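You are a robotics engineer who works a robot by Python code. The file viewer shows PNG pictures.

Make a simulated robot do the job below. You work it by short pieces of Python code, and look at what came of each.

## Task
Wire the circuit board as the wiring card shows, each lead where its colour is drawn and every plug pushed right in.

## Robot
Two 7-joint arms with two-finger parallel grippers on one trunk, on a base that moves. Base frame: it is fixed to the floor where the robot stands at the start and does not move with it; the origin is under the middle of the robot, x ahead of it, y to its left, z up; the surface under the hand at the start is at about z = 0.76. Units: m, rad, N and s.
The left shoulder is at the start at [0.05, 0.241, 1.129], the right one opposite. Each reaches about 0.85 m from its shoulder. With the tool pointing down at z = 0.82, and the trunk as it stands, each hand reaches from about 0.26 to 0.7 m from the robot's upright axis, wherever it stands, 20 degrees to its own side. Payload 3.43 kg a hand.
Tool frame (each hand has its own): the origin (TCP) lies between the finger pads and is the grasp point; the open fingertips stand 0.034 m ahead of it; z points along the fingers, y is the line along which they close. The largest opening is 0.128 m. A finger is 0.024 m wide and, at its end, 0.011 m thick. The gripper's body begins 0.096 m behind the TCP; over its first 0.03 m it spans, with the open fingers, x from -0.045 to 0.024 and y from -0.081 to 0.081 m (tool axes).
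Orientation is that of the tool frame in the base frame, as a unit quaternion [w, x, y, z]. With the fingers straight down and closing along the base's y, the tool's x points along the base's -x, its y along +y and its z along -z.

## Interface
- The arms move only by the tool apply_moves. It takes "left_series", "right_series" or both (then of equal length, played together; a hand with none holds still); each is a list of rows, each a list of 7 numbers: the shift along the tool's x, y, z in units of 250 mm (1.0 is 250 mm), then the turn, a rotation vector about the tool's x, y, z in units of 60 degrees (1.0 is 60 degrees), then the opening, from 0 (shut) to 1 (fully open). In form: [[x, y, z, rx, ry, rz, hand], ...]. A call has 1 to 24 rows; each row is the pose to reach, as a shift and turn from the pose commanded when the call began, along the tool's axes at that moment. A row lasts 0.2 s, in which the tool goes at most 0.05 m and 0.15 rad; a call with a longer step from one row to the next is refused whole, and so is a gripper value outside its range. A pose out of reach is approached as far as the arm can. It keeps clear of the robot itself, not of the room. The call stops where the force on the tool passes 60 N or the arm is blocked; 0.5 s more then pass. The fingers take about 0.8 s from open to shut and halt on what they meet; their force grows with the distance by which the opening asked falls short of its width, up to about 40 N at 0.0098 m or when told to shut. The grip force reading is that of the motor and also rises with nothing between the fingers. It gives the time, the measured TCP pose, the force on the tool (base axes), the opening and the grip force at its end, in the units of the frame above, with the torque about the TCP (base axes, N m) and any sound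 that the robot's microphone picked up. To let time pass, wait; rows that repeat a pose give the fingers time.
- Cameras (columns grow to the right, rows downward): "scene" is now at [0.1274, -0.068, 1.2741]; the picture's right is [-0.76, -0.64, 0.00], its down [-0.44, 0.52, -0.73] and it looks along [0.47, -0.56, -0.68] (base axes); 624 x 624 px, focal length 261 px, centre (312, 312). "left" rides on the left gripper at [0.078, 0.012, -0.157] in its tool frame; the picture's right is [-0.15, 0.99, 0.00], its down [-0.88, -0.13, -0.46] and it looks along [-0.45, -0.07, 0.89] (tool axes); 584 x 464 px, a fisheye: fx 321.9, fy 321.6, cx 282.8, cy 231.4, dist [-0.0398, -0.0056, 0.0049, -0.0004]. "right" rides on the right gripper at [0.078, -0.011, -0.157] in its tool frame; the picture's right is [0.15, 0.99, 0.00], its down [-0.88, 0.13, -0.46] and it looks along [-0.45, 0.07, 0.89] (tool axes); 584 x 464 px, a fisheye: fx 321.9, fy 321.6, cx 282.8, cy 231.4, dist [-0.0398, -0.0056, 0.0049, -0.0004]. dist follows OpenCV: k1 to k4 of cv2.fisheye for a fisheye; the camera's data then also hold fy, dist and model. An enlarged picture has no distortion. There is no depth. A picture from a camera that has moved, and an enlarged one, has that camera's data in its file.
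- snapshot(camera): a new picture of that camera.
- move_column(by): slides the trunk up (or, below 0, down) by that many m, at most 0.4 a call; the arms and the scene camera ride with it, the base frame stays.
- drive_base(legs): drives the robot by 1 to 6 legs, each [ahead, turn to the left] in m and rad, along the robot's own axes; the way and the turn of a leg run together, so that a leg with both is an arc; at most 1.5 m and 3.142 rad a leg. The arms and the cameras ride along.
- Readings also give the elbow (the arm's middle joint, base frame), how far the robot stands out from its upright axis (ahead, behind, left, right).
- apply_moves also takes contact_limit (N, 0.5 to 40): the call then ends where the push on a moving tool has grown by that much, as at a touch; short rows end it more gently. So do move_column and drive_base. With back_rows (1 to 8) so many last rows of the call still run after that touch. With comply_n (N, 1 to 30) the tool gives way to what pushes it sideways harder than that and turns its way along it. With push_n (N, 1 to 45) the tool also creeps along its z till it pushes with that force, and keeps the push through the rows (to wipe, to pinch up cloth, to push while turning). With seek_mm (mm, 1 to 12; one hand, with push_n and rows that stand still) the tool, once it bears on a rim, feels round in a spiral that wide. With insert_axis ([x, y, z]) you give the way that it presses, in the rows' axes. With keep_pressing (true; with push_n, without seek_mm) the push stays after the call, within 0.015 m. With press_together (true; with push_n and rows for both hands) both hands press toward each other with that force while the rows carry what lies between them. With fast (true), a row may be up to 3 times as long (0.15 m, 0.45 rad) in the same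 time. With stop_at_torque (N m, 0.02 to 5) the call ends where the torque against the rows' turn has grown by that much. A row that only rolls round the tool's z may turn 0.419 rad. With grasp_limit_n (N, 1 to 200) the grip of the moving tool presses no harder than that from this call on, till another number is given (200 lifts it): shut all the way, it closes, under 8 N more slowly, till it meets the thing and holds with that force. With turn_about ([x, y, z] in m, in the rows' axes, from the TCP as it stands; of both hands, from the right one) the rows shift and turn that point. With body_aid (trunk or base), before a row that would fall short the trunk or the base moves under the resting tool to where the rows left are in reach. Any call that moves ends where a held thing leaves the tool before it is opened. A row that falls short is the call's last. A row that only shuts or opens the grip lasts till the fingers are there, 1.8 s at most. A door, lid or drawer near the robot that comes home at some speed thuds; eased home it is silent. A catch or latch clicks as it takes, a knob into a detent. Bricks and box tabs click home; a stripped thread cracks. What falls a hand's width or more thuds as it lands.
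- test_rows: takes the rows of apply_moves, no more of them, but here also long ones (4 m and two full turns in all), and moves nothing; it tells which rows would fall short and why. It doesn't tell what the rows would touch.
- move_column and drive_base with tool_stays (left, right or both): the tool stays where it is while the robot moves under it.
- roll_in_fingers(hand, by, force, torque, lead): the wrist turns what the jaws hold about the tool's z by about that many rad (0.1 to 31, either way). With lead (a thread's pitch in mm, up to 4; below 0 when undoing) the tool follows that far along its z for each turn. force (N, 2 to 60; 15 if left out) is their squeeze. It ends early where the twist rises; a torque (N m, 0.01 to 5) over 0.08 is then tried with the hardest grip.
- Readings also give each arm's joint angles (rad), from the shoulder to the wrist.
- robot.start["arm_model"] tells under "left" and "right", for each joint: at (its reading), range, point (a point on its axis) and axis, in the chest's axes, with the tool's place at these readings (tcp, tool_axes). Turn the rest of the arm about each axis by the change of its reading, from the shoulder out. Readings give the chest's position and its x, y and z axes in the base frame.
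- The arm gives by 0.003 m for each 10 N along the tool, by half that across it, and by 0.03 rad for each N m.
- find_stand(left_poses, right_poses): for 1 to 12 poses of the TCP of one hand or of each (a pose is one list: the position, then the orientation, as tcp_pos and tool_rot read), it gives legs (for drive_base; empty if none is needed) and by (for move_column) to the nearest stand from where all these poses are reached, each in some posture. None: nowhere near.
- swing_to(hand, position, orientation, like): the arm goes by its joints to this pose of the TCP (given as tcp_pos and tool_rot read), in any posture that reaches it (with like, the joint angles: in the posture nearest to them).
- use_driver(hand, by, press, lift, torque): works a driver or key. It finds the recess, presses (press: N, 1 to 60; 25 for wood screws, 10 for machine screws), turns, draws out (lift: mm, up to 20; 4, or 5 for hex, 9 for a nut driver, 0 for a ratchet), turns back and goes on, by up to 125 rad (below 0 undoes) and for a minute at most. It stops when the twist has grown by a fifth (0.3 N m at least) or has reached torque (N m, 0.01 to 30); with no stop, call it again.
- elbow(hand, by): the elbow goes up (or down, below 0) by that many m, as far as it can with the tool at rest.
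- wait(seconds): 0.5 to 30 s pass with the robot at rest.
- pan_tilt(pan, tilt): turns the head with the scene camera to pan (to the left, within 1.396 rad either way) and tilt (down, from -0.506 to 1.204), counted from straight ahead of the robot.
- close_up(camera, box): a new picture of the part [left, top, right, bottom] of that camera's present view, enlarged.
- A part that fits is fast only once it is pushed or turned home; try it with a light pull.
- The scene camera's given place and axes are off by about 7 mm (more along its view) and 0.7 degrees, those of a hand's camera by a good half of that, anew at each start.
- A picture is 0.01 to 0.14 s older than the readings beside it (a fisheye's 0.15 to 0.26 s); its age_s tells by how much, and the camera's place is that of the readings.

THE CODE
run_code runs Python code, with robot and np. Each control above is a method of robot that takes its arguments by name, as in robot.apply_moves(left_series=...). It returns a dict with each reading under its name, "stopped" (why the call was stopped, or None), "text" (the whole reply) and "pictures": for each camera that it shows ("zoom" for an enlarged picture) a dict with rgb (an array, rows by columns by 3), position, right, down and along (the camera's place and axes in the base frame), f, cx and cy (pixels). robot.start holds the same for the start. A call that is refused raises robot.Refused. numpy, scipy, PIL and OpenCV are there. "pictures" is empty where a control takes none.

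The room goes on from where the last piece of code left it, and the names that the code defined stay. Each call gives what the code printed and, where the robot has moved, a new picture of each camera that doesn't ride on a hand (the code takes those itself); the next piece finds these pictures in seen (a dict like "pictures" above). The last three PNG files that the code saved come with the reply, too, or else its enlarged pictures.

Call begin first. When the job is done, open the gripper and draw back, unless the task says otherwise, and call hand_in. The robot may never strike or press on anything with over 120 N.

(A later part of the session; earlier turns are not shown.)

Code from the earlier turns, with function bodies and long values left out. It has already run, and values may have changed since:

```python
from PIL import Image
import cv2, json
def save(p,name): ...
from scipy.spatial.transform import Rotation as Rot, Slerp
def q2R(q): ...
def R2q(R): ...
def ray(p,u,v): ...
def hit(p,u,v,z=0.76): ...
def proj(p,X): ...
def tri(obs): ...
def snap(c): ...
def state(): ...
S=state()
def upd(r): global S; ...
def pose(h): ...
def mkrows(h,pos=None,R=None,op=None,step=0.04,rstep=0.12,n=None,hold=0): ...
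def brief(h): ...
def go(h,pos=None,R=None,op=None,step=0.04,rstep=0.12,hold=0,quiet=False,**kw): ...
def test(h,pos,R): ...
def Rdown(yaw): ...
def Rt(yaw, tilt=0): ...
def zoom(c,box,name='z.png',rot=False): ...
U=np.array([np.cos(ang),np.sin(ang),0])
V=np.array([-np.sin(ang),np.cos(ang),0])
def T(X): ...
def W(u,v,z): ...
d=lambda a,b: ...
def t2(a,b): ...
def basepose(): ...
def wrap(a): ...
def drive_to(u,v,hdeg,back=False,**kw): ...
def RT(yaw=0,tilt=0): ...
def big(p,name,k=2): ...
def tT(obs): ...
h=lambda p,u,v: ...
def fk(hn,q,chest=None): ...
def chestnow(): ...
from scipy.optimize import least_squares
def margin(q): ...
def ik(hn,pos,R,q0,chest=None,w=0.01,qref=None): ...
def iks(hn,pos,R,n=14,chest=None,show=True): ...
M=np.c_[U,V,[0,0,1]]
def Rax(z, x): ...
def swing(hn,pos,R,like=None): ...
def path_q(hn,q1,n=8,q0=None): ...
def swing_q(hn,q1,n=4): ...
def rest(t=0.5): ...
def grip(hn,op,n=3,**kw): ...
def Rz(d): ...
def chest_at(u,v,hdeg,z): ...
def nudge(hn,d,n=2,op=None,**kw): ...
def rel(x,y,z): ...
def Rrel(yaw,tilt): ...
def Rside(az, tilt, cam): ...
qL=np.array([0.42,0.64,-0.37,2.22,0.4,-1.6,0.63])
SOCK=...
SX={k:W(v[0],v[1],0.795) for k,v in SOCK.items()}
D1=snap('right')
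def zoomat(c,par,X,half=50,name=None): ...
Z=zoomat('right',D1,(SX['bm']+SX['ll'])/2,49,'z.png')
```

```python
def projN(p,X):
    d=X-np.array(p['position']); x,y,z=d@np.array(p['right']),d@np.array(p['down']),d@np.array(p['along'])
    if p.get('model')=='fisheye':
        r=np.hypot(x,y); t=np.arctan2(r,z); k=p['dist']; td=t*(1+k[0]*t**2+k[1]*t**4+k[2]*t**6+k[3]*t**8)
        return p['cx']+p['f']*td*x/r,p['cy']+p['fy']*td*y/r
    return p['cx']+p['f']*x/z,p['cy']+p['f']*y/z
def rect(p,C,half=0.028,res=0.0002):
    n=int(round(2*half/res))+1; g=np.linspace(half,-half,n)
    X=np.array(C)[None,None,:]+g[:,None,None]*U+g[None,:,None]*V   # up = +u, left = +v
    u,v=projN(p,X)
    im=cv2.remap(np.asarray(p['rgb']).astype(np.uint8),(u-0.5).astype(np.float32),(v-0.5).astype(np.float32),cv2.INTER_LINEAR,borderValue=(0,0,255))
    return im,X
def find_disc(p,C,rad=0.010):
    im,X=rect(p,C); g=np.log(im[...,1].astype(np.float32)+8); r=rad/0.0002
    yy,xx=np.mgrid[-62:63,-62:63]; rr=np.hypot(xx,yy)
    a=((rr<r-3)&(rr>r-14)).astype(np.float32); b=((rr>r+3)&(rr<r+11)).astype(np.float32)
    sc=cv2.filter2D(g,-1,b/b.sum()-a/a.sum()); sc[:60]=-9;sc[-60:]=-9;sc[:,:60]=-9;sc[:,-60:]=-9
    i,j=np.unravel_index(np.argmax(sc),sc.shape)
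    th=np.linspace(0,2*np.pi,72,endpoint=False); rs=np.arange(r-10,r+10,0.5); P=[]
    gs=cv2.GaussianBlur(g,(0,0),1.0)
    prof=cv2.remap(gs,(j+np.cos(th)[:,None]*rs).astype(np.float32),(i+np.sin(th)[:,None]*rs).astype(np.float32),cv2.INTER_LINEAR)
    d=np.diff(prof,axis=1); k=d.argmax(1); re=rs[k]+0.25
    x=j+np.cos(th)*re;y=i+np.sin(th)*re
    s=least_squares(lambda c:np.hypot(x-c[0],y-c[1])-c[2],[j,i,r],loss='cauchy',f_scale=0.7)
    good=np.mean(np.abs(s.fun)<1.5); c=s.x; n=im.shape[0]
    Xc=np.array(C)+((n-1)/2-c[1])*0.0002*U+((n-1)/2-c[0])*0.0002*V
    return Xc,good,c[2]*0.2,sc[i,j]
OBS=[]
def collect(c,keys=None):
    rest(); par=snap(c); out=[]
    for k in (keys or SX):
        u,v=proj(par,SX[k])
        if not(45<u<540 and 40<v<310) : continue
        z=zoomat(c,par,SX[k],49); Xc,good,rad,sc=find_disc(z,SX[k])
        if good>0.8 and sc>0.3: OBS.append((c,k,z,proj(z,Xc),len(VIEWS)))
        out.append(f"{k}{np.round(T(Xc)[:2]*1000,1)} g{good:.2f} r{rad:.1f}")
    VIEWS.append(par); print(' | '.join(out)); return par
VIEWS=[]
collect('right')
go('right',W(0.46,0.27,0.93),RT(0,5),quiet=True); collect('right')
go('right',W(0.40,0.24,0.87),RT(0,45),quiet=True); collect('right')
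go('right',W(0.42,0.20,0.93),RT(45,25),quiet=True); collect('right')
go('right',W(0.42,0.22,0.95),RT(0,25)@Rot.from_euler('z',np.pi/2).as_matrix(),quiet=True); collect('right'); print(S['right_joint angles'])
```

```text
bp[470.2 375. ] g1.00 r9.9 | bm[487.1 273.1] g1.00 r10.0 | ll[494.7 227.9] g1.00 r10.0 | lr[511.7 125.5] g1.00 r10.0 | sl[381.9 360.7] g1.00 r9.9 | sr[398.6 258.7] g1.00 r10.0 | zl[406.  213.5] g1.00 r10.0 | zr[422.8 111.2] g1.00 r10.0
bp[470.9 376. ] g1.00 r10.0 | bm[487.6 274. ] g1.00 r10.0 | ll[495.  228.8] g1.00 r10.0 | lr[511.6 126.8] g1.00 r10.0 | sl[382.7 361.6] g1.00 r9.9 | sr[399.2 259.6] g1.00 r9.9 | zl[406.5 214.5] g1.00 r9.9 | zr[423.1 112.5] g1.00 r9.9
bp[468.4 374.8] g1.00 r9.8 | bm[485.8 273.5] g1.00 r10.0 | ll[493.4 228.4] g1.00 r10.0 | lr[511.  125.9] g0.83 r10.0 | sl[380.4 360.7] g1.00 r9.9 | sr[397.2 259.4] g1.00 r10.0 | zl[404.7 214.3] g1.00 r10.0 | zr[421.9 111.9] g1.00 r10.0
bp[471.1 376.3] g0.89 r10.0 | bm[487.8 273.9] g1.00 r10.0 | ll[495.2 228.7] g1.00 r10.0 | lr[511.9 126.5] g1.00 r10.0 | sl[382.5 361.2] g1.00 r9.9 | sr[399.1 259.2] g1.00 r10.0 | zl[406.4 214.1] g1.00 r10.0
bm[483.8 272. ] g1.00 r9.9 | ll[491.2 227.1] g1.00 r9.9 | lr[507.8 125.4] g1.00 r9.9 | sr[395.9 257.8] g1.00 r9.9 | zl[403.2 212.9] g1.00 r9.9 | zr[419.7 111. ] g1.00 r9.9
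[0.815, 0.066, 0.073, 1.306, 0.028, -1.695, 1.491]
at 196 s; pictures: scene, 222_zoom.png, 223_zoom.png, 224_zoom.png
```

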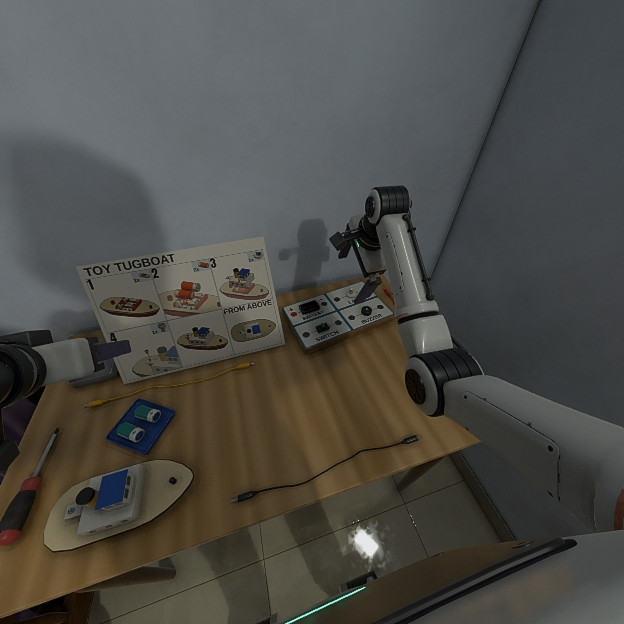

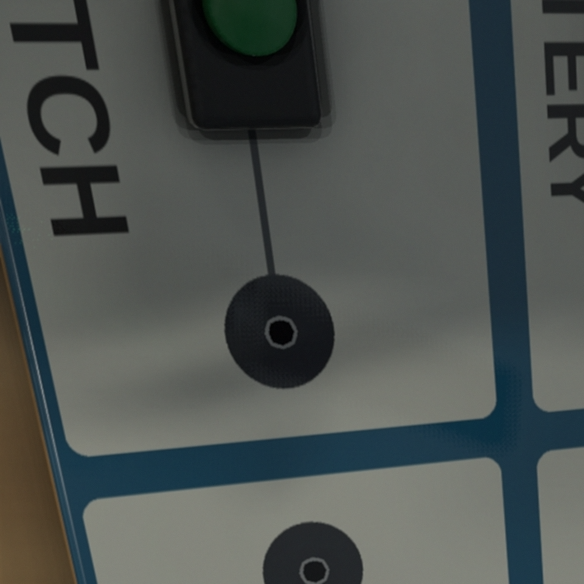

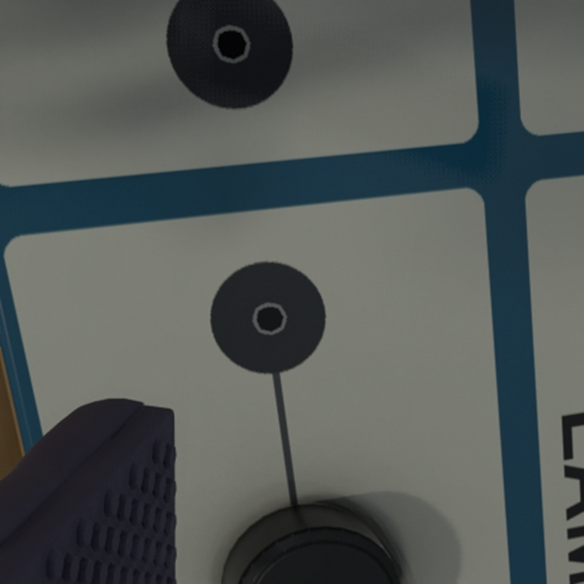

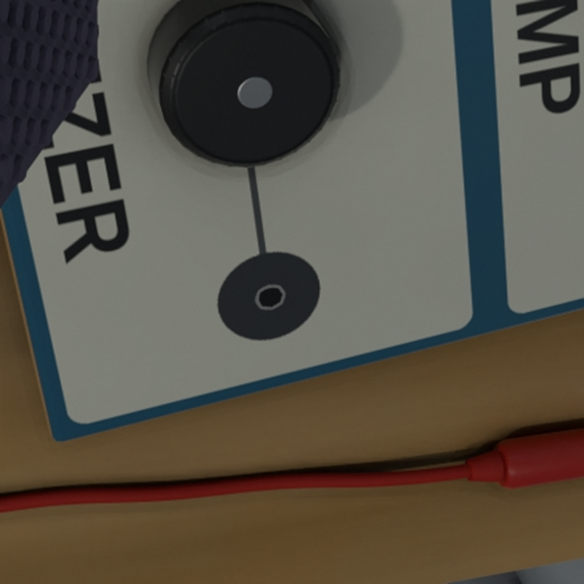

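```python
def roll(R,d): return R@Rot.from_euler('z',np.radians(d)).as_matrix()
go('right',W(0.43,0.25,0.91),roll(RT(0,35),150),quiet=True); collect('right'); print(S['right_joint angles'])
go('right',W(0.40,0.25,0.88),roll(RT(0,50),120),quiet=True); collect('right'); print(S['right_joint angles'])
go('right',W(0.40,0.25,0.92),roll(RT(0,35),0),quiet=True)
go('right',W(0.42,0.25,0.92),roll(RT(0,30),-90),quiet=True); collect('right'); print(S['right_joint angles'])
go('right',W(0.30,0.08,1.0),RT(0,40),quiet=True); collect('right'); print(S['right_joint angles'])
go('left',W(0.25,0.55,1.0),RT(-30,35),op=1.0,quiet=True); collect('left')
go('left',W(0.36,0.36,0.92),RT(-40,30),quiet=True); collect('left'); print(S['left_joint angles'])
go('left',W(0.36,0.36,0.92),roll(RT(-40,35),90),quiet=True); collect('left'); print(S['left_joint angles'])
go('left',W(0.35,0.36,0.92),roll(RT(-40,40),-10),quiet=True)
go('left',W(0.35,0.36,0.92),roll(RT(-40,40),-100),quiet=True); collect('left'); print(S['left_joint angles'])
go('left',W(0.34,0.38,0.88),RT(-45,50),quiet=True); collect('left'); print(S['left_joint angles'])
save(VIEWS[-1],'l.png')
```

```text
bp[467.7 375.2] g1.00 r9.9 | bm[484.4 273.4] g1.00 r10.0 | ll[491.9 228.4] g1.00 r10.0 | lr[508.8 126.3] g0.75 r10.0 | sl[379.6 361. ] g1.00 r9.9 | sr[396.3 258.9] g1.00 r10.0 | zl[403.7 213.8] g1.00 r10.0 | zr[420.4 111.4] g1.00 r10.0
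[0.677, -0.213, 0.333, 1.407, -0.232, -1.401, 2.339]
bp[466.7 373.8] g1.00 r9.8 | bm[483.  272.7] g1.00 r9.9 | ll[490.3 227.7] g1.00 r9.9 | lr[506.6 126.1] g1.00 r9.9 | sl[379.4 360.1] g1.00 r9.9 | sr[395.5 258.7] g0.83 r9.9 | zl[402.7 213.8] g1.00 r9.9
[0.346, -0.105, 0.166, 1.646, -0.017, -1.108, 1.915]
bp[468.2 376.4] g1.00 r9.9 | bm[484.9 274.4] g1.00 r10.0 | ll[492.3 229.4] g1.00 r10.0 | sl[380.1 361.8] g1.00 r9.9 | sr[396.7 260. ] g0.90 r9.9 | zl[404.1 215. ] g1.00 r9.9
[0.951, 0.595, -0.869, 1.382, 0.724, -1.309, -0.997]
bp[468.5 373.7] g0.94 r9.7 | bm[486.  272.5] g1.00 r9.9 | ll[493.8 227.6] g1.00 r9.9 | lr[511.3 125.2] g1.00 r10.0 | sl[380.  359.3] g0.97 r9.7 | sr[397.1 258.2] g1.00 r9.9 | zl[404.6 213.1] g1.00 r9.9 | zr[421.9 111.1] g1.00 r10.0
[0.274, 1.129, -0.12, 1.922, 0.951, -1.223, 0.403]
bp[461.6 381.9] g1.00 r9.7 | bm[477.1 281.4] g0.71 r9.7 | ll[483.9 236.9] g0.93 r9.6 | lr[499.4 136.5] g0.86 r9.6 | sl[374.5 368.6] g1.00 r9.7 | sr[390.  268.2] g0.85 r9.5 | zl[413.5 223.4] g0.31 r9.6 | zr[433.4 126.3] g0.33 r9.1
bp[463.8 378.3] g1.00 r9.7 | bm[479.3 278.4] g1.00 r9.7 | ll[486.1 234.3] g1.00 r9.7 | lr[501.8 134.3] g1.00 r9.7 | sl[377.4 365.1] g1.00 r9.7 | sr[392.9 265.2] g1.00 r9.7 | zl[399.7 221.1] g1.00 r9.7 | zr[415.3 121.2] g0.81 r9.6
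[1.063, -0.223, -0.991, 0.944, 0.637, -1.248, 0.234]
bp[469.8 381.4] g1.00 r9.8 | bm[485.1 281.5] g1.00 r9.7 | ll[491.9 237.4] g1.00 r9.7 | lr[514.6 142.6] g0.28 r9.8 | sl[383.2 368.1] g1.00 r9.7 | sr[398.6 268.3] g1.00 r9.7 | zl[405.4 224.1] g1.00 r9.7 | zr[420.7 124.4] g1.00 r9.6
[1.173, -0.091, -1.312, 1.049, 0.841, -1.044, -1.141]
bp[468.8 373.2] g1.00 r9.9 | bm[484.4 271.9] g1.00 r9.9 | ll[491.3 227.1] g1.00 r9.8 | lr[506.8 126.2] g1.00 r9.8 | sl[381.1 359.5] g1.00 r9.9 | sr[396.6 258.5] g1.00 r9.8 | zl[403.5 213.9] g1.00 r9.8
[0.763, -0.243, -0.731, 1.206, 0.284, -1.222, 1.854]
bp[468.2 385.5] g0.28 r10.0 | bm[482.3 290. ] g0.21 r9.8 | ll[489.3 213.4] g0.31 r9.2 | lr[520.6 126.6] g0.22 r9.7 | sl[371.4 371.8] g1.00 r9.4 | sr[386.3 275.4] g0.83 r9.4 | zl[395.2 230.4] g0.18 r10.2 | zr[423.4 111.9] g0.36 r9.2
[0.937, 0.124, -1.3, 1.34, 0.553, -0.766, 0.489]
at 231 s; pictures: scene, l.png
```

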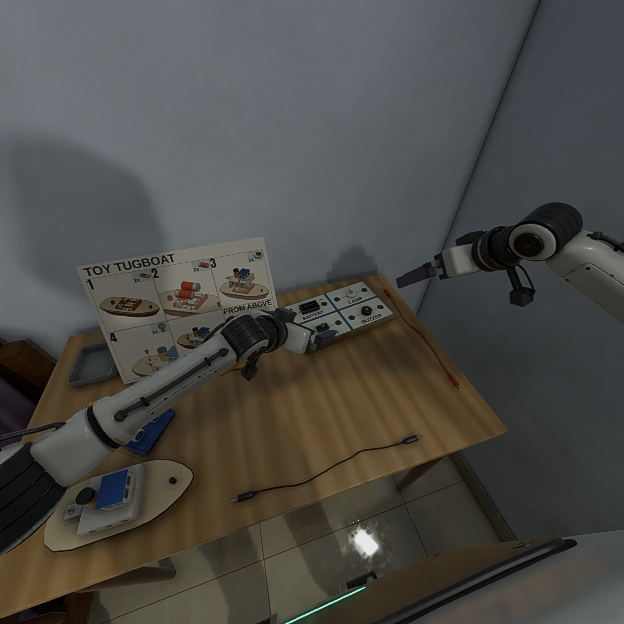

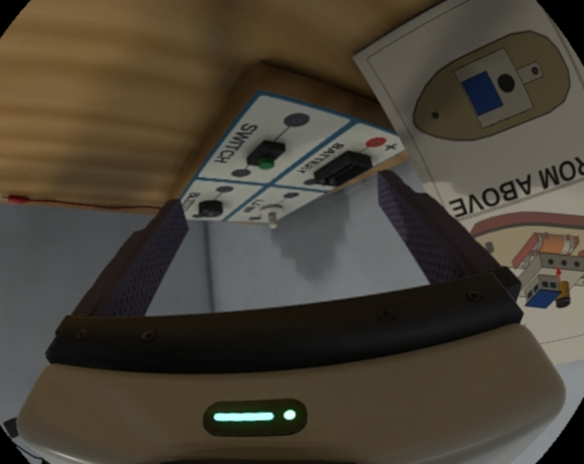

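```python
go('left',W(0.22,0.62,1.0),RT(-25,40),quiet=True)
CAL={'left':np.zeros(6),'right':np.zeros(6)}
def corr(p,c,cal=None):
    d=(CAL[c] if cal is None else cal)
    Rm=np.c_[p['right'],p['down'],p['along']]; Rn=Rm@Rot.from_rotvec(d[3:]).as_matrix()
    q=dict(p); q['position']=np.array(p['position'])+Rm@d[:3]; q['right'],q['down'],q['along']=Rn[:,0],Rn[:,1],Rn[:,2]; return q
keys=list(SX)
def unpack(x): return {'left':x[:6],'right':x[6:12]},{k:np.r_[x[13+2*i:15+2*i],x[12]] for i,k in enumerate(keys)}
def resid(x):
    cal,sx=unpack(x); r=[]
    for c,k,z,uv,vi in OBS:
        q=corr(z,c,cal[c]); dist=np.linalg.norm(sx[k]-q['position'])
        r+=list((proj(q,sx[k])-uv)/q['f']*dist*1000)
    return np.r_[r,x[:3]*50,x[3:6]*30,x[6:9]*50,x[9:12]*30]
x0=np.r_[np.zeros(12),0.795,np.ravel([SX[k][:2] for k in keys])]
s=least_squares(resid,x0,loss='soft_l1',f_scale=0.4,x_scale=0.001)
CAL,SX=unpack(s.x); print(CAL)
for k in keys: print(k,T(SX[k]))
r=s.fun[:-12].reshape(-1,2)
for vi in range(len(VIEWS)):
    m=[i for i,o in enumerate(OBS) if o[4]==vi]
    if m: print(vi,OBS[m[0]][0],len(m),np.round(r[m].mean(0),2),np.round(r[m].std(0),2))
```

```text
{'left': array([ 0.0013,  0.0035, -0.0029, -0.    ,  0.0022,  0.0003]), 'right': array([ 0.0001, -0.0007,  0.0002,  0.0048, -0.0007,  0.0077])}
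bp [0.4715 0.3771 0.7918]
bm [0.4875 0.274  0.7918]
ll [0.4945 0.2284 0.7918]
lr [0.5104 0.1256 0.7918]
sl [0.3822 0.3632 0.7918]
sr [0.3982 0.2601 0.7918]
zl [0.4053 0.2146 0.7918]
zr [0.4213 0.1118 0.7918]
0 right 8 [0.47 0.18] [0.2  0.09]
1 right 8 [-0.32  0.59] [0.09 0.09]
2 right 8 [ 0.08 -0.39] [0.06 0.15]
3 right 7 [ 0.33 -0.14] [0.13 0.1 ]
4 right 6 [1.24 0.24] [0.11 0.2 ]
5 right 7 [-0.16  0.18] [0.32 0.15]
6 right 7 [-0.34 -0.43] [0.23 0.16]
7 right 6 [-0.79  0.25] [0.04 0.06]
8 right 8 [-0.09 -0.37] [0.1  0.17]
9 left 5 [0.03 0.17] [0.04 0.11]
10 left 8 [-0.24 -0.42] [0.06 0.14]
11 left 7 [0.72 0.32] [0.08 0.1 ]
12 left 7 [-0.12 -0.17] [0.1 0.1]
13 left 2 [-0.09  2.24] [0.04 0.17]
at 233 s; pictures: scene
```

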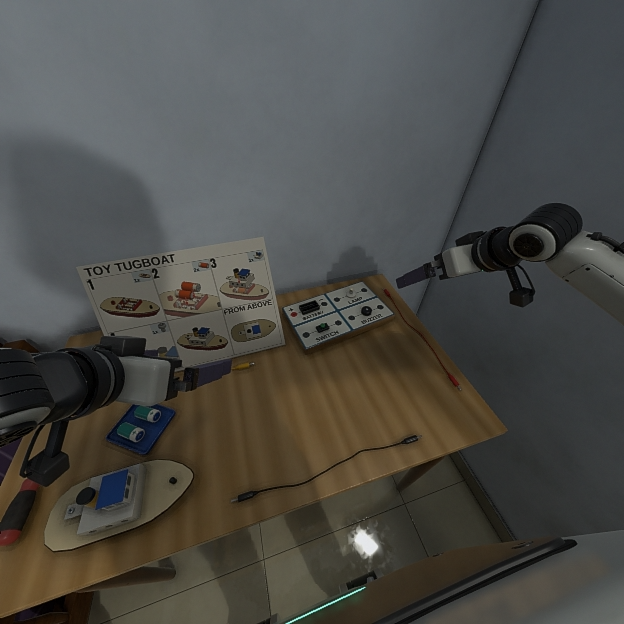

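```python
TH=np.radians(58); ZT=0.76; DN=np.array([0,0,-1.])
def adir(az): return U*np.cos(np.radians(az))+V*np.sin(np.radians(az))
def Rpick(az):
    a=adir(az); z=a*np.cos(TH)+DN*np.sin(TH); x=-a*np.sin(TH)+DN*np.cos(TH); return np.c_[x,np.cross(z,x),z]
def Rins(az):
    f=adir(az); z=DN*np.cos(TH)+f*np.sin(TH); x=-DN*np.sin(TH)+f*np.cos(TH); return np.c_[x,np.cross(z,x),z]
CA=np.array([0.012,0,0.034])
def pickpose(rear,az,hgt=0.001,ahead=0.003):
    R=Rpick(az); A=np.array([rear[0],rear[1],ZT+hgt])+ahead*adir(az); return A-R@CA,R
A_T=np.array([-np.sin(TH),0,np.cos(TH)]); D_T=np.array([np.cos(TH),0,np.sin(TH)])
TIP0=CA-0.005*D_T+0.039*A_T; print(TIP0)
def inspose(k,az,above,tip=None,R=None):
    R=Rins(az) if R is None else R; tip=TIP0 if tip is None else tip
    return SX[k]+np.array([0,0,above])-R@tip,R
for k in ['lr','bm','ll','sr','bp','sl']:
    p,R=inspose(k,0,0); q,e=ik('right',p,R,np.array([0.9,0.5,-1.1,1.3,0.4,-0.7,-2.2]),qref=np.array([0.8,0.5,-1.0,1.3,0.4,-0.7,-2.0])); print(k,np.round(q,2),round(e,3),np.round(T(fk('right',q)[2][3]),2))
p,R=pickpose(W(0.059,0.561,0),90,0.07)
test('right',p,R)
go('right',W(0.15,0.35,0.95),RT(30,30),op=0.4,quiet=True)
go('right',p,R); rest(); print(S['right_joint angles'])
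E1=snap('right'); save(E1,'r.png')
def plugview(c,C,name='z.png',half=0.04,zh=None,boxhalf=None):
    par=snap(c); 
    dist=np.linalg.norm(np.array(C)-par['position']); bh=boxhalf or int(np.clip(half*1.3/dist*322,49,140))
    z=corr(zoomat(c,par,C,bh),c)
    im,X=rect(z,C,half,half/400); im=np.ascontiguousarray(np.clip(im.astype(np.float32)*1.5,0,255).astype(np.uint8)); c0=T(C)
    for t in np.arange(np.ceil((c0[0]-half)*100),(c0[0]+half)*100):
        y=int(round(400-(t/100-c0[0])/half*400)); cv2.line(im,(0,y),(14,y),(0,255,0),1); cv2.putText(im,str(int(t*10)),(16,y+4),0,0.4,(0,255,0),1)
    for t in np.arange(np.ceil((c0[1]-half)*100),(c0[1]+half)*100):
        x=int(round(400-(t/100-c0[1])/half*400)); cv2.line(im,(x,0),(x,14),(0,255,0),1); cv2.putText(im,str(int(t*10)),(x-12,28),0,0.4,(0,255,0),1)
    Image.fromarray(im).save(name)
    global PV; PV=X
    return z
Z=plugview('right',W(0.059,0.575,0.766))
```

```text
[-0.0237  0.      0.0504]
lr [ 0.86  0.75 -1.16  1.04  0.4  -0.33 -2.25] 0.0 [0.   0.07 1.07]
bm [ 0.74  0.56 -1.05  1.29  0.03 -0.69 -2.02] 0.0 [0.01 0.12 1.03]
ll [ 0.75  0.63 -1.04  1.25  0.11 -0.59 -2.08] 0.0 [0.   0.1  1.04]
sr [ 0.53  0.76 -1.    1.68 -0.09 -0.82 -1.91] 0.0 [-0.05  0.06  1.02]
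bp [ 0.76  0.37 -1.12  1.3  -0.1  -0.87 -1.92] 0.0 [0.03 0.17 1.01]
sl [ 0.58  0.54 -1.11  1.69 -0.2  -1.05 -1.86] 0.0 [-0.03  0.12  1.  ]
every row is in reach
right pos [ 0.4122 -0.2442  0.8653] q [0.228, -0.546, 0.791, 0.157] F [-0.2, -0.2, -0.2] w 0.0519 g 0.1 t 237.4
[0.545, 0.419, -1.105, 2.115, 0.853, -1.368, -0.239]
at 238 s; pictures: scene, r.png, z.png
```

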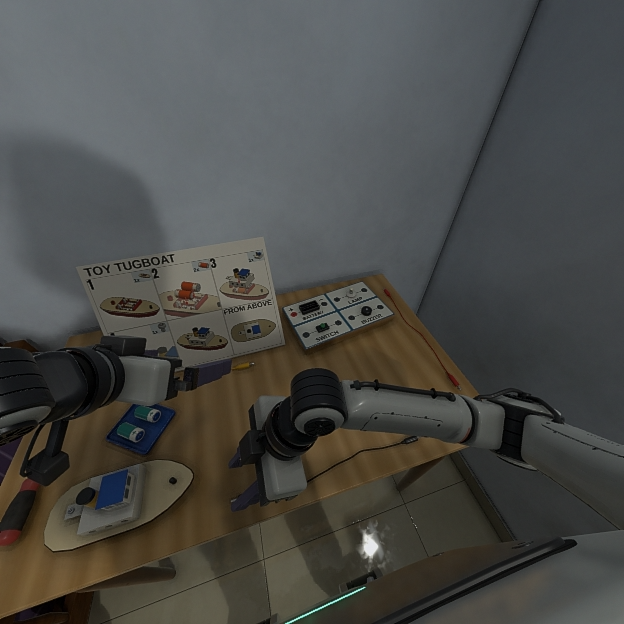

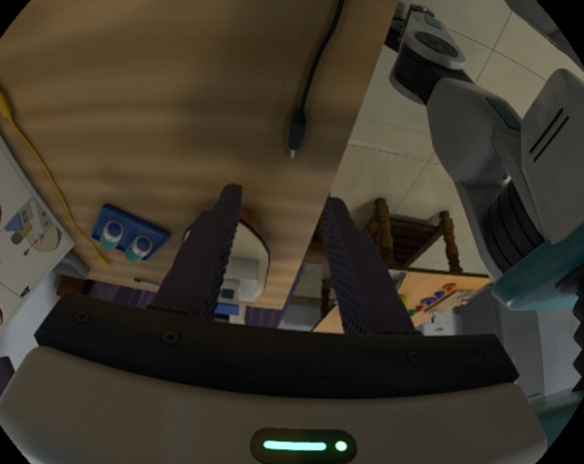

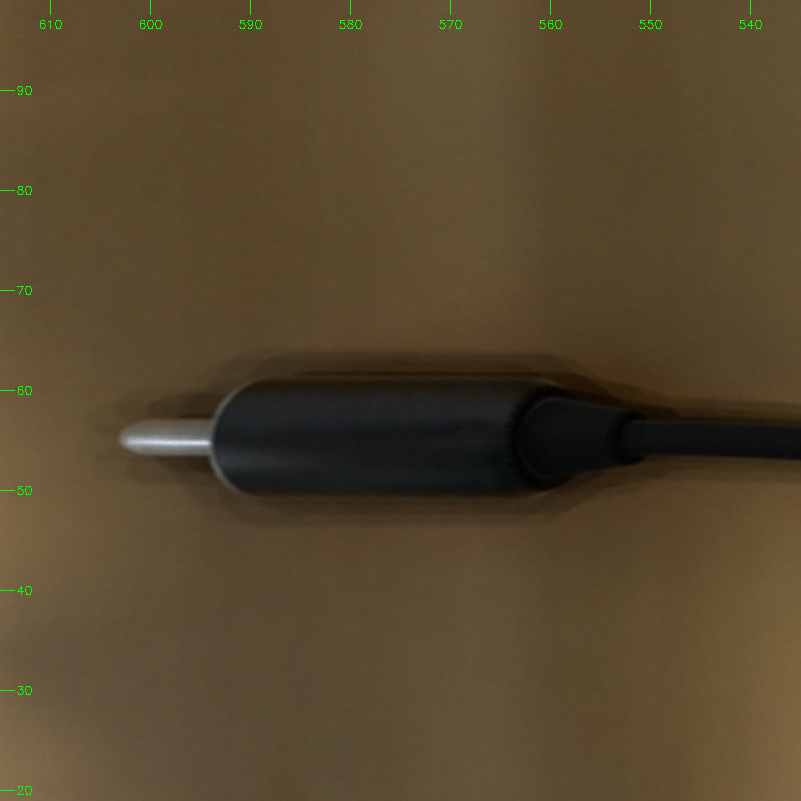

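```python
def fine(hn,p,R,tol=0.0008,n=3):
    for i in range(n):
        rest(); p0,R0=pose(hn)
        if np.linalg.norm(p0-p)<tol and Rot.from_matrix(R0.T@R).magnitude()<0.012: break
        go(hn,p,R,quiet=True,step=0.01)
    else: rest()
    print('fine err',np.round(M.T@(pose(hn)[0]-p)*1000,1),round(Rot.from_matrix(pose(hn)[1].T@R).magnitude(),3))
def cornerA(hn): p,R=pose(hn); return T(p+R@CA)
rear=W(0.0553,0.560,0)
p,R=pickpose(rear,90,0.02)
go('right',p,R,op=0.25,step=0.02,quiet=True); fine('right',p,R)
p,R=pickpose(rear,90,-0.004)
go('right',p,R,step=0.002,contact_limit=3,quiet=True); rest(); print(cornerA('right'),S['right_mean force'])
E1=snap('right'); Z=zoomat('right',E1,W(0.055,0.575,0.766),49,'z.png')
```

```text
fine err [ 1.3 -0.2 -2.2] 0.006
STOPPED: stopped in row 11 (right hand): the force on the tool changed by as much as was asked; the commanded pose now lies on the row's line, as far along as the tool got
[0.0563 0.5628 0.7602] [0.01, -0.27, 0.46]
at 246 s; pictures: scene, z.png
```

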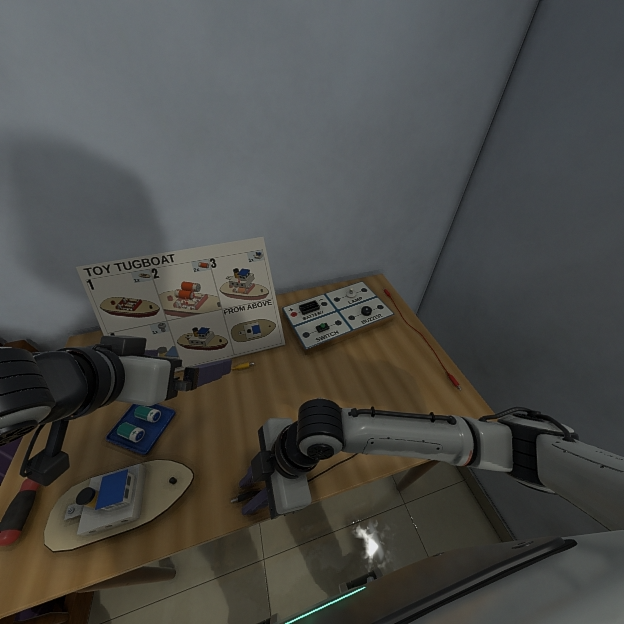

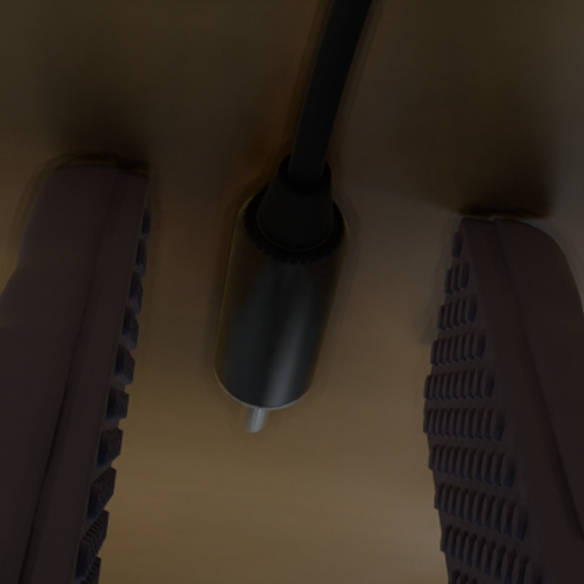

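```python
nudge('right',[0,0,0.0005],n=1); rest(); print(cornerA('right'))
grip('right',0.0); print(cornerA('right'),S['right_mean force'])
Z=zoomat('right',snap('right'),pose('right')[0]+pose('right')[1]@np.array([-0.005,0,0.04]),49,'z.png')
go('right',pose('right')[0]+[0,0,0.08],step=0.015); rest()
Z=zoomat('right',snap('right'),pose('right')[0]+pose('right')[1]@np.array([-0.005,0,0.04]),49,'z2.png')
```

```text
[0.0564 0.563  0.7602]
right pos [ 0.4062 -0.246   0.7958] q [0.228, -0.547, 0.79, 0.158] F [-0.6, -0.4, -0.3] w 0.0104 g 40.1 t 248.7
[0.0562 0.5629 0.7606] [0.11, 0.04, -0.16]
right pos [ 0.4053 -0.2461  0.8758] q [0.228, -0.547, 0.79, 0.158] F [-0.2, 0.1, 0.1] w 0.0104 g 40.0 t 250.4
at 251 s; pictures: scene, z.png, z2.png
```

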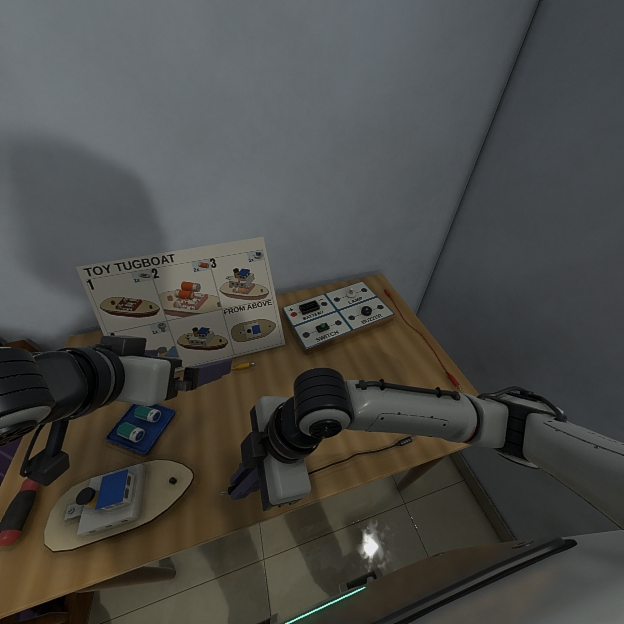

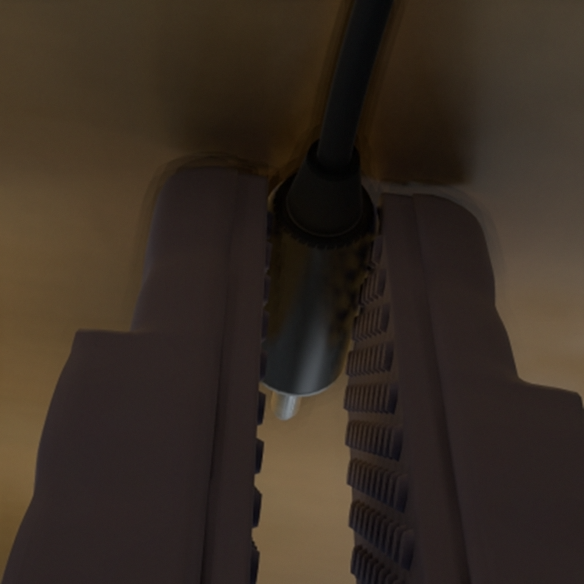

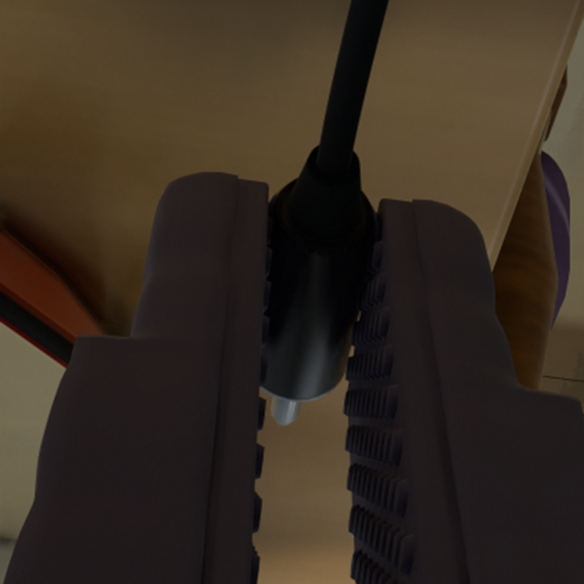

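```python
go('right',W(0.20,0.45,0.89),step=0.025,quiet=True)
test('right',W(0.33,0.30,0.90),Rins(0))
go('right',W(0.33,0.30,0.90),Rins(0),step=0.025,rstep=0.1); rest(); print(S['right_joint angles'])
def tipw(hn,tip=None): p,R=pose(hn); return p+R@(TIP0 if tip is None else tip)
print(T(tipw('right')))
L5=snap('left'); save(L5,'l.png'); print(proj(L5,tipw('right')))
save(snap('right'),'r.png')
```

```text
every row is in reach
right pos [ 0.5717 -0.5793  0.9002] q [0.088, 0.86, -0.158, 0.476] F [0.0, 0.7, 0.3] w 0.0104 g 39.6 t 258.6
[0.972, 0.873, -1.529, 1.974, -0.009, -1.112, -1.588]
[0.3592 0.3015 0.8533]
[153.2907 228.4844]
at 259 s; pictures: scene, l.png, r.png
```

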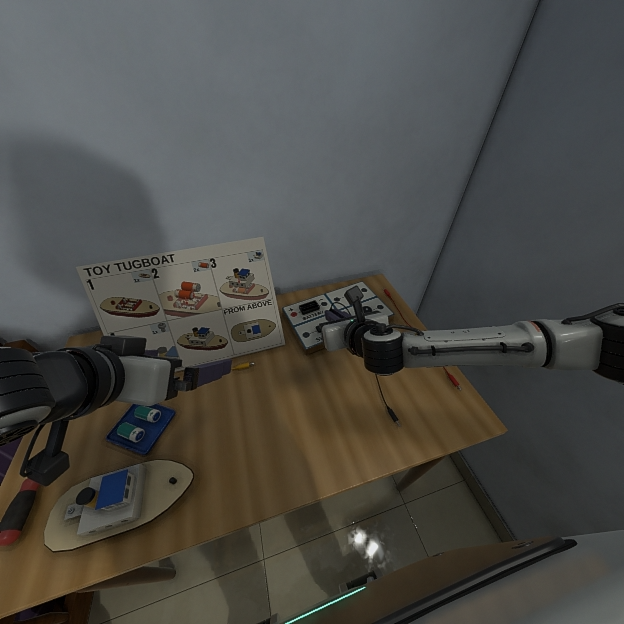

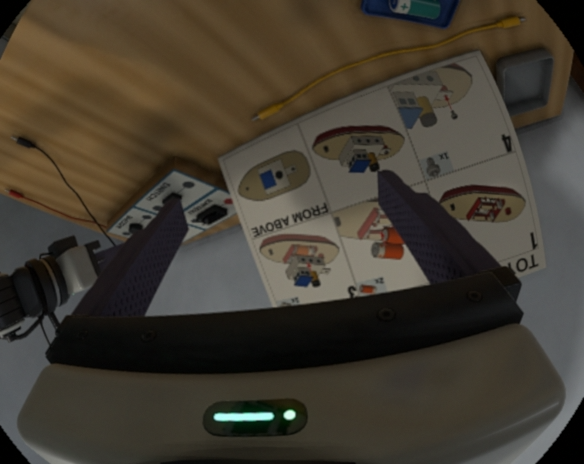

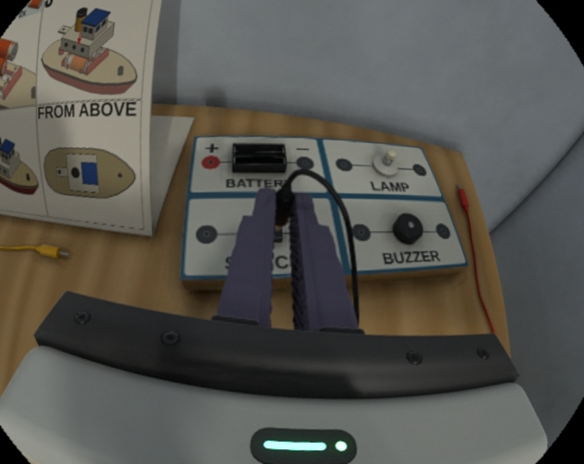

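```python
LVIEW=(W(0.30,0.52,0.93),RT(-72,40))
test('left',*LVIEW)
go('left',*LVIEW,op=1.0); rest(); print(S['left_joint angles'])
def plugshots(hn='right',tip=None):
    global ZA,ZB,PP
    oth='left' if hn=='right' else 'right'
    PP=pose(hn); C=tipw(hn,tip)+[0,0,0.02]
    ZA=corr(zoomat(oth,snap(oth),C,49),oth); ZB=corr(zoomat(hn,snap(hn),C,49),hn)
    out=[]
    for z in (ZA,ZB):
        im=np.ascontiguousarray(np.clip(z['rgb'].astype(np.float32)*1.6,0,255).astype(np.uint8))
        for hh in (0,0.014,0.042):
            u,v=proj(z,tipw(hn,tip)+[0,0,hh]); cv2.circle(im,(int(round(u)),int(round(v))),2,(0,255,0),-1); print(hh,np.round([u,v],1))
        out.append(im)
    Image.fromarray(out[0]).save('za.png');Image.fromarray(out[1]).save('zb.png')
plugshots()
```

```text
every row is in reach
left pos [ 0.6203 -0.3645  0.9305] q [0.234, 0.682, 0.648, -0.246] F [0.6, 0.9, -0.5] w 0.128 g 0.1 t 261.0
[1.045, 0.52, -1.168, 1.56, 1.372, -1.026, -0.401]
0 [272.  186.3]
0.014 [278.2 244.9]
0.042 [291.2 367. ]
0 [273.5 401.9]
0.014 [286.  339.9]
0.042 [315.6 193.2]
at 262 s; pictures: scene, za.png, zb.png
```

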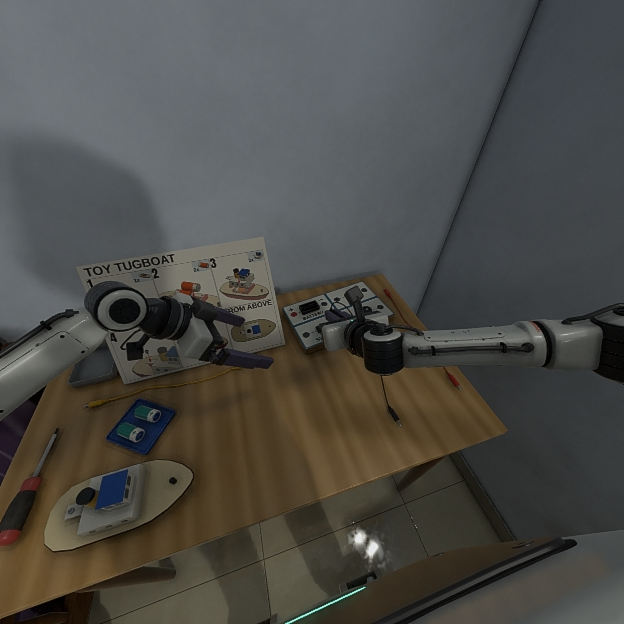

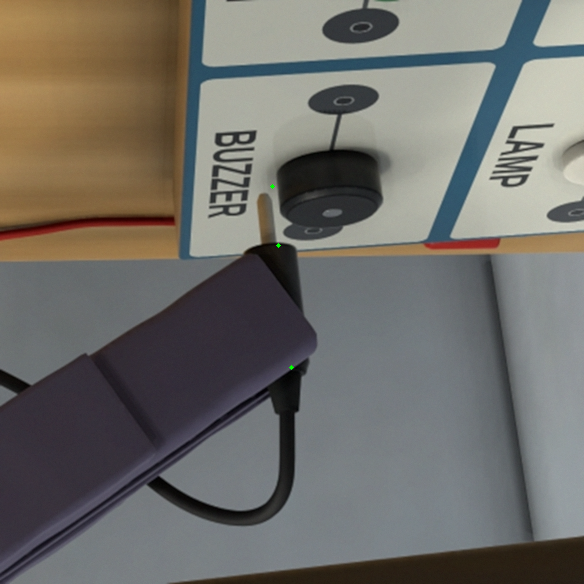

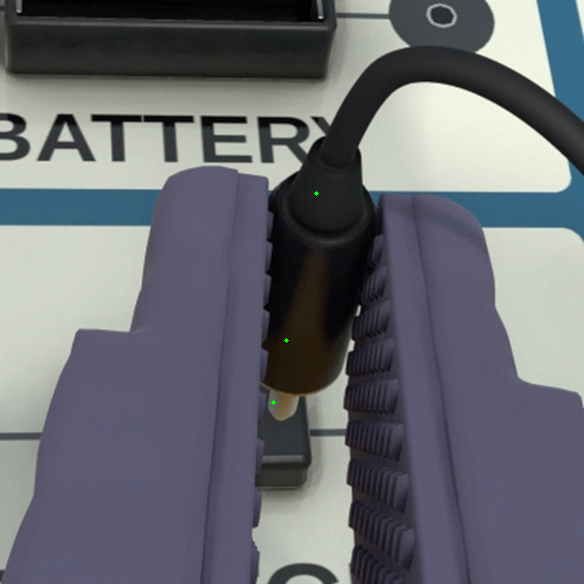

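```python
def plugfit(tipA,tipB,topA,topB):
    Xt,e1=tri([(ZA,*tipA),(ZB,*tipB)]); Xr,e2=tri([(ZA,*topA),(ZB,*topB)])
    a=(Xt-Xr); L=np.linalg.norm(a); a/=L; p,R=PP
    tip=R.T@(Xt+0.002*a-p); at=R.T@a
    print('len',round(L,4),'tip tool',tip,'axis tool',at,'lean deg (u,v)',np.degrees((M.T@a)[:2]),e1,e2); return tip,at
tipK,axK=plugfit((264,200),(282,408),(286,409),(335,156))
print(TIP0,A_T)
```

```text
len 0.0481 tip tool [-0.0242  0.0009  0.0482] axis tool [-0.8497 -0.0016  0.5273] lean deg (u,v) [-0.2419  0.0383] [array([-0.9, -0.7]), array([ 0. , -2.3])] [array([-0.2, -0.4]), array([-0.2, -1.1])]
[-0.0237  0.      0.0504] [-0.848   0.      0.5299]
at 262 s; pictures: none, as the robot has not moved
```

```python
RI=Rins(0)
p,R=inspose('lr',0,0.06,tipK,RI); go('right',p,R,step=0.025,quiet=True)
p,R=inspose('lr',0,0.007,tipK,RI); go('right',p,R,step=0.01,contact_limit=3,quiet=True); fine('right',p,R,n=1); print(S['right_joint angles'])
go('left',W(0.36,0.36,0.93),RT(-62,35)); rest()
def hovershots(k,hn='right',tip=None,gain=1.6):
    global ZA,ZB,PP
    oth='left' if hn=='right' else 'right'
    PP=pose(hn); C=SX[k]+[0,0,0.008]
    ZA=corr(zoomat(oth,snap(oth),C,49),oth); ZB=corr(zoomat(hn,snap(hn),C,49),hn)
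    out=[]
    for z in (ZA,ZB):
        c=proj(z,C); x0=int(np.clip(c[0]-130,0,584-260)); y0=int(np.clip(c[1]-130,0,584-260)); z['crop']=(x0,y0)
        im=np.clip(z['rgb'][y0:y0+260,x0:x0+260].astype(np.float32)*gain,0,255).astype(np.uint8)
        im=np.ascontiguousarray(cv2.resize(im,(780,780),interpolation=cv2.INTER_CUBIC))
        for X_,col in ((tipw(hn,tip),(0,255,0)),(SX[k],(255,0,255))):
            u,v=(proj(z,X_)-[x0,y0])*3; cv2.circle(im,(int(round(u)),int(round(v))),2,col,-1); print(np.round([u,v],1),end=' ')
        print(); out.append(im)
    Image.fromarray(out[0]).save('za.png');Image.fromarray(out[1]).save('zb.png')
def un(z,uv): return (z,z['crop'][0]+uv[0]/3,z['crop'][1]+uv[1]/3)
hovershots('lr',tip=tipK)
```

```text
fine err [-0.2 -1.3 -1.1] 0.008
[1.047, 0.785, -1.52, 1.051, 0.253, -0.279, -1.848]
left pos [ 0.6226 -0.538   0.9289] q [0.226, 0.629, 0.716, -0.201] F [0.2, 0.4, 0.8] w 0.128 g 0.0 t 274.1
[390.2 367.9] [381.3 310.3] 
[371.1 419.5] [370.8 490.5]
at 275 s; pictures: scene, za.png, zb.png
```

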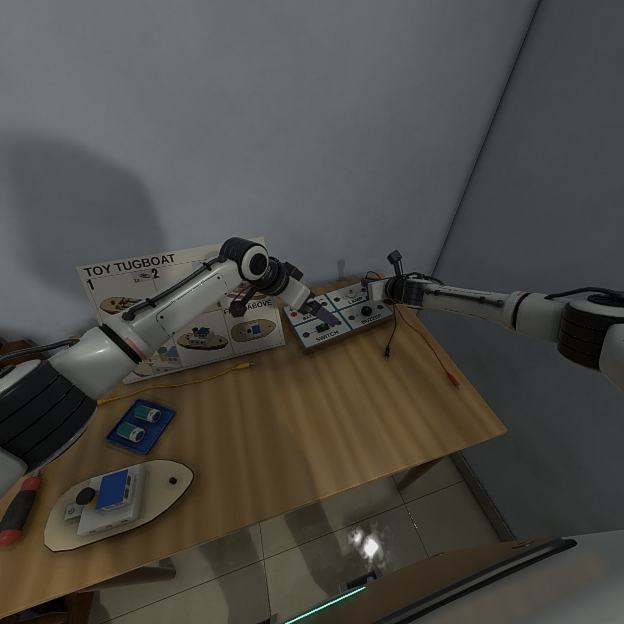

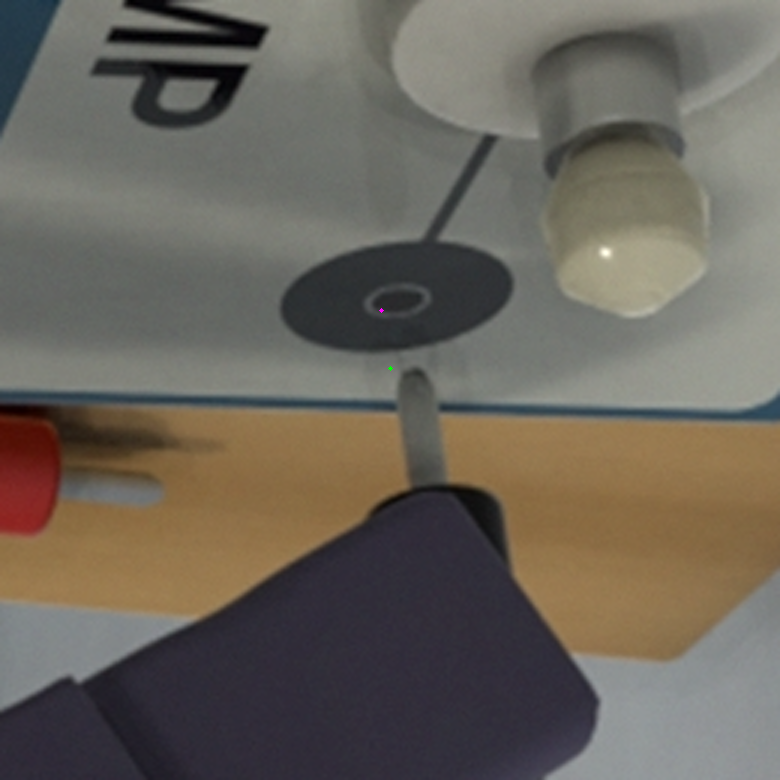

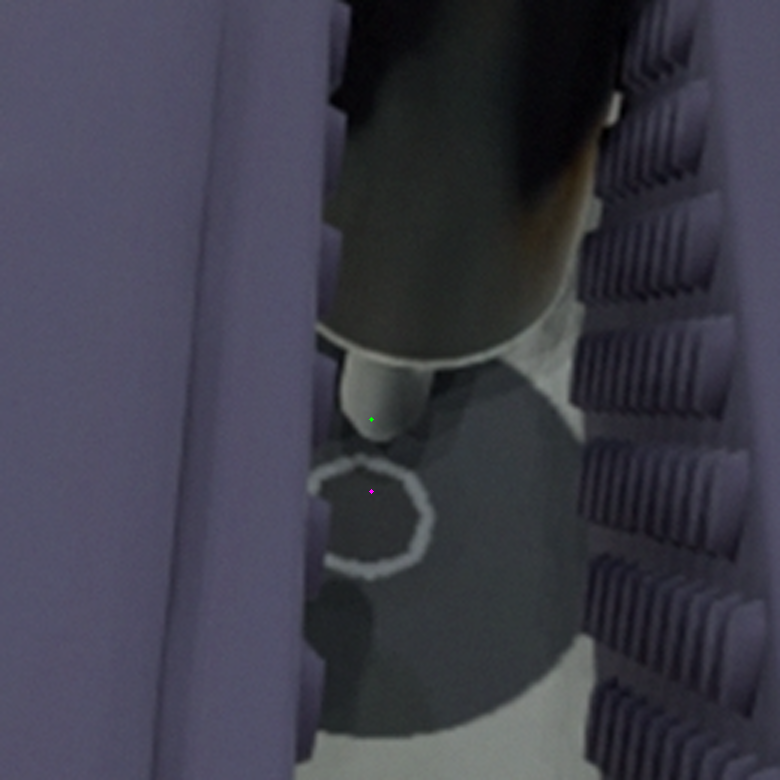

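```python
def offs(tA,tB,sA,sB):
    Xt,e1=tri([un(ZA,tA),un(ZB,tB)]); Xs,e2=tri([un(ZA,sA),un(ZB,sB)])
    d=Xs-Xt; print('socket-tip (u,v,z) mm',np.round(M.T@d*1000,2),'res',e1,e2,'socket',T(Xs),'tip tool',PP[1].T@(Xt-PP[0])); return d
d=offs((414,370),(379,430),(398,301),(364,517))
```

```text
socket-tip (u,v,z) mm [-0.39 -0.14 -6.73] res [array([-4.1, -2. ]), array([-0.4, -9.6])] [array([-3.5, -1.7]), array([-0.4, -8.2])] socket [0.5111 0.1258 0.7904] tip tool [-0.0241  0.0012  0.0497]
at 275 s; pictures: none, as the robot has not moved
```

```python
z0=pose('right')[0][2]
def report(hn='right'):
    rest(); p=pose(hn)[0]; print('dz',round((p[2]-z0)*1000,1),'T',np.round(T(p)*1000,1),'F',np.round(M.T@np.array(S[hn+'_mean force']),1),'w',S[hn+'_width'])
report()
nudge('right',[d[0],d[1],-0.003],n=3); report()
r=nudge('right',[0,0,-0.009],n=9,contact_limit=4); report()
hovershots('lr',tip=tipK)
```

```text
dz 0.0 T [482.2 127.  843.9] F [-0.3 -0.   0. ] w 0.0104
dz -3.0 T [481.8 125.6 840.9] F [-0.6 -0.2  0.1] w 0.0104
dz -10.4 T [483.6 124.7 833.5] F [ 0.6 -0.4  1.3] w 0.0104
[380.4 276. ] [380.3 309.3] 
[400.  532.7] [369.5 500. ]
at 285 s; pictures: scene, za.png, zb.png
```

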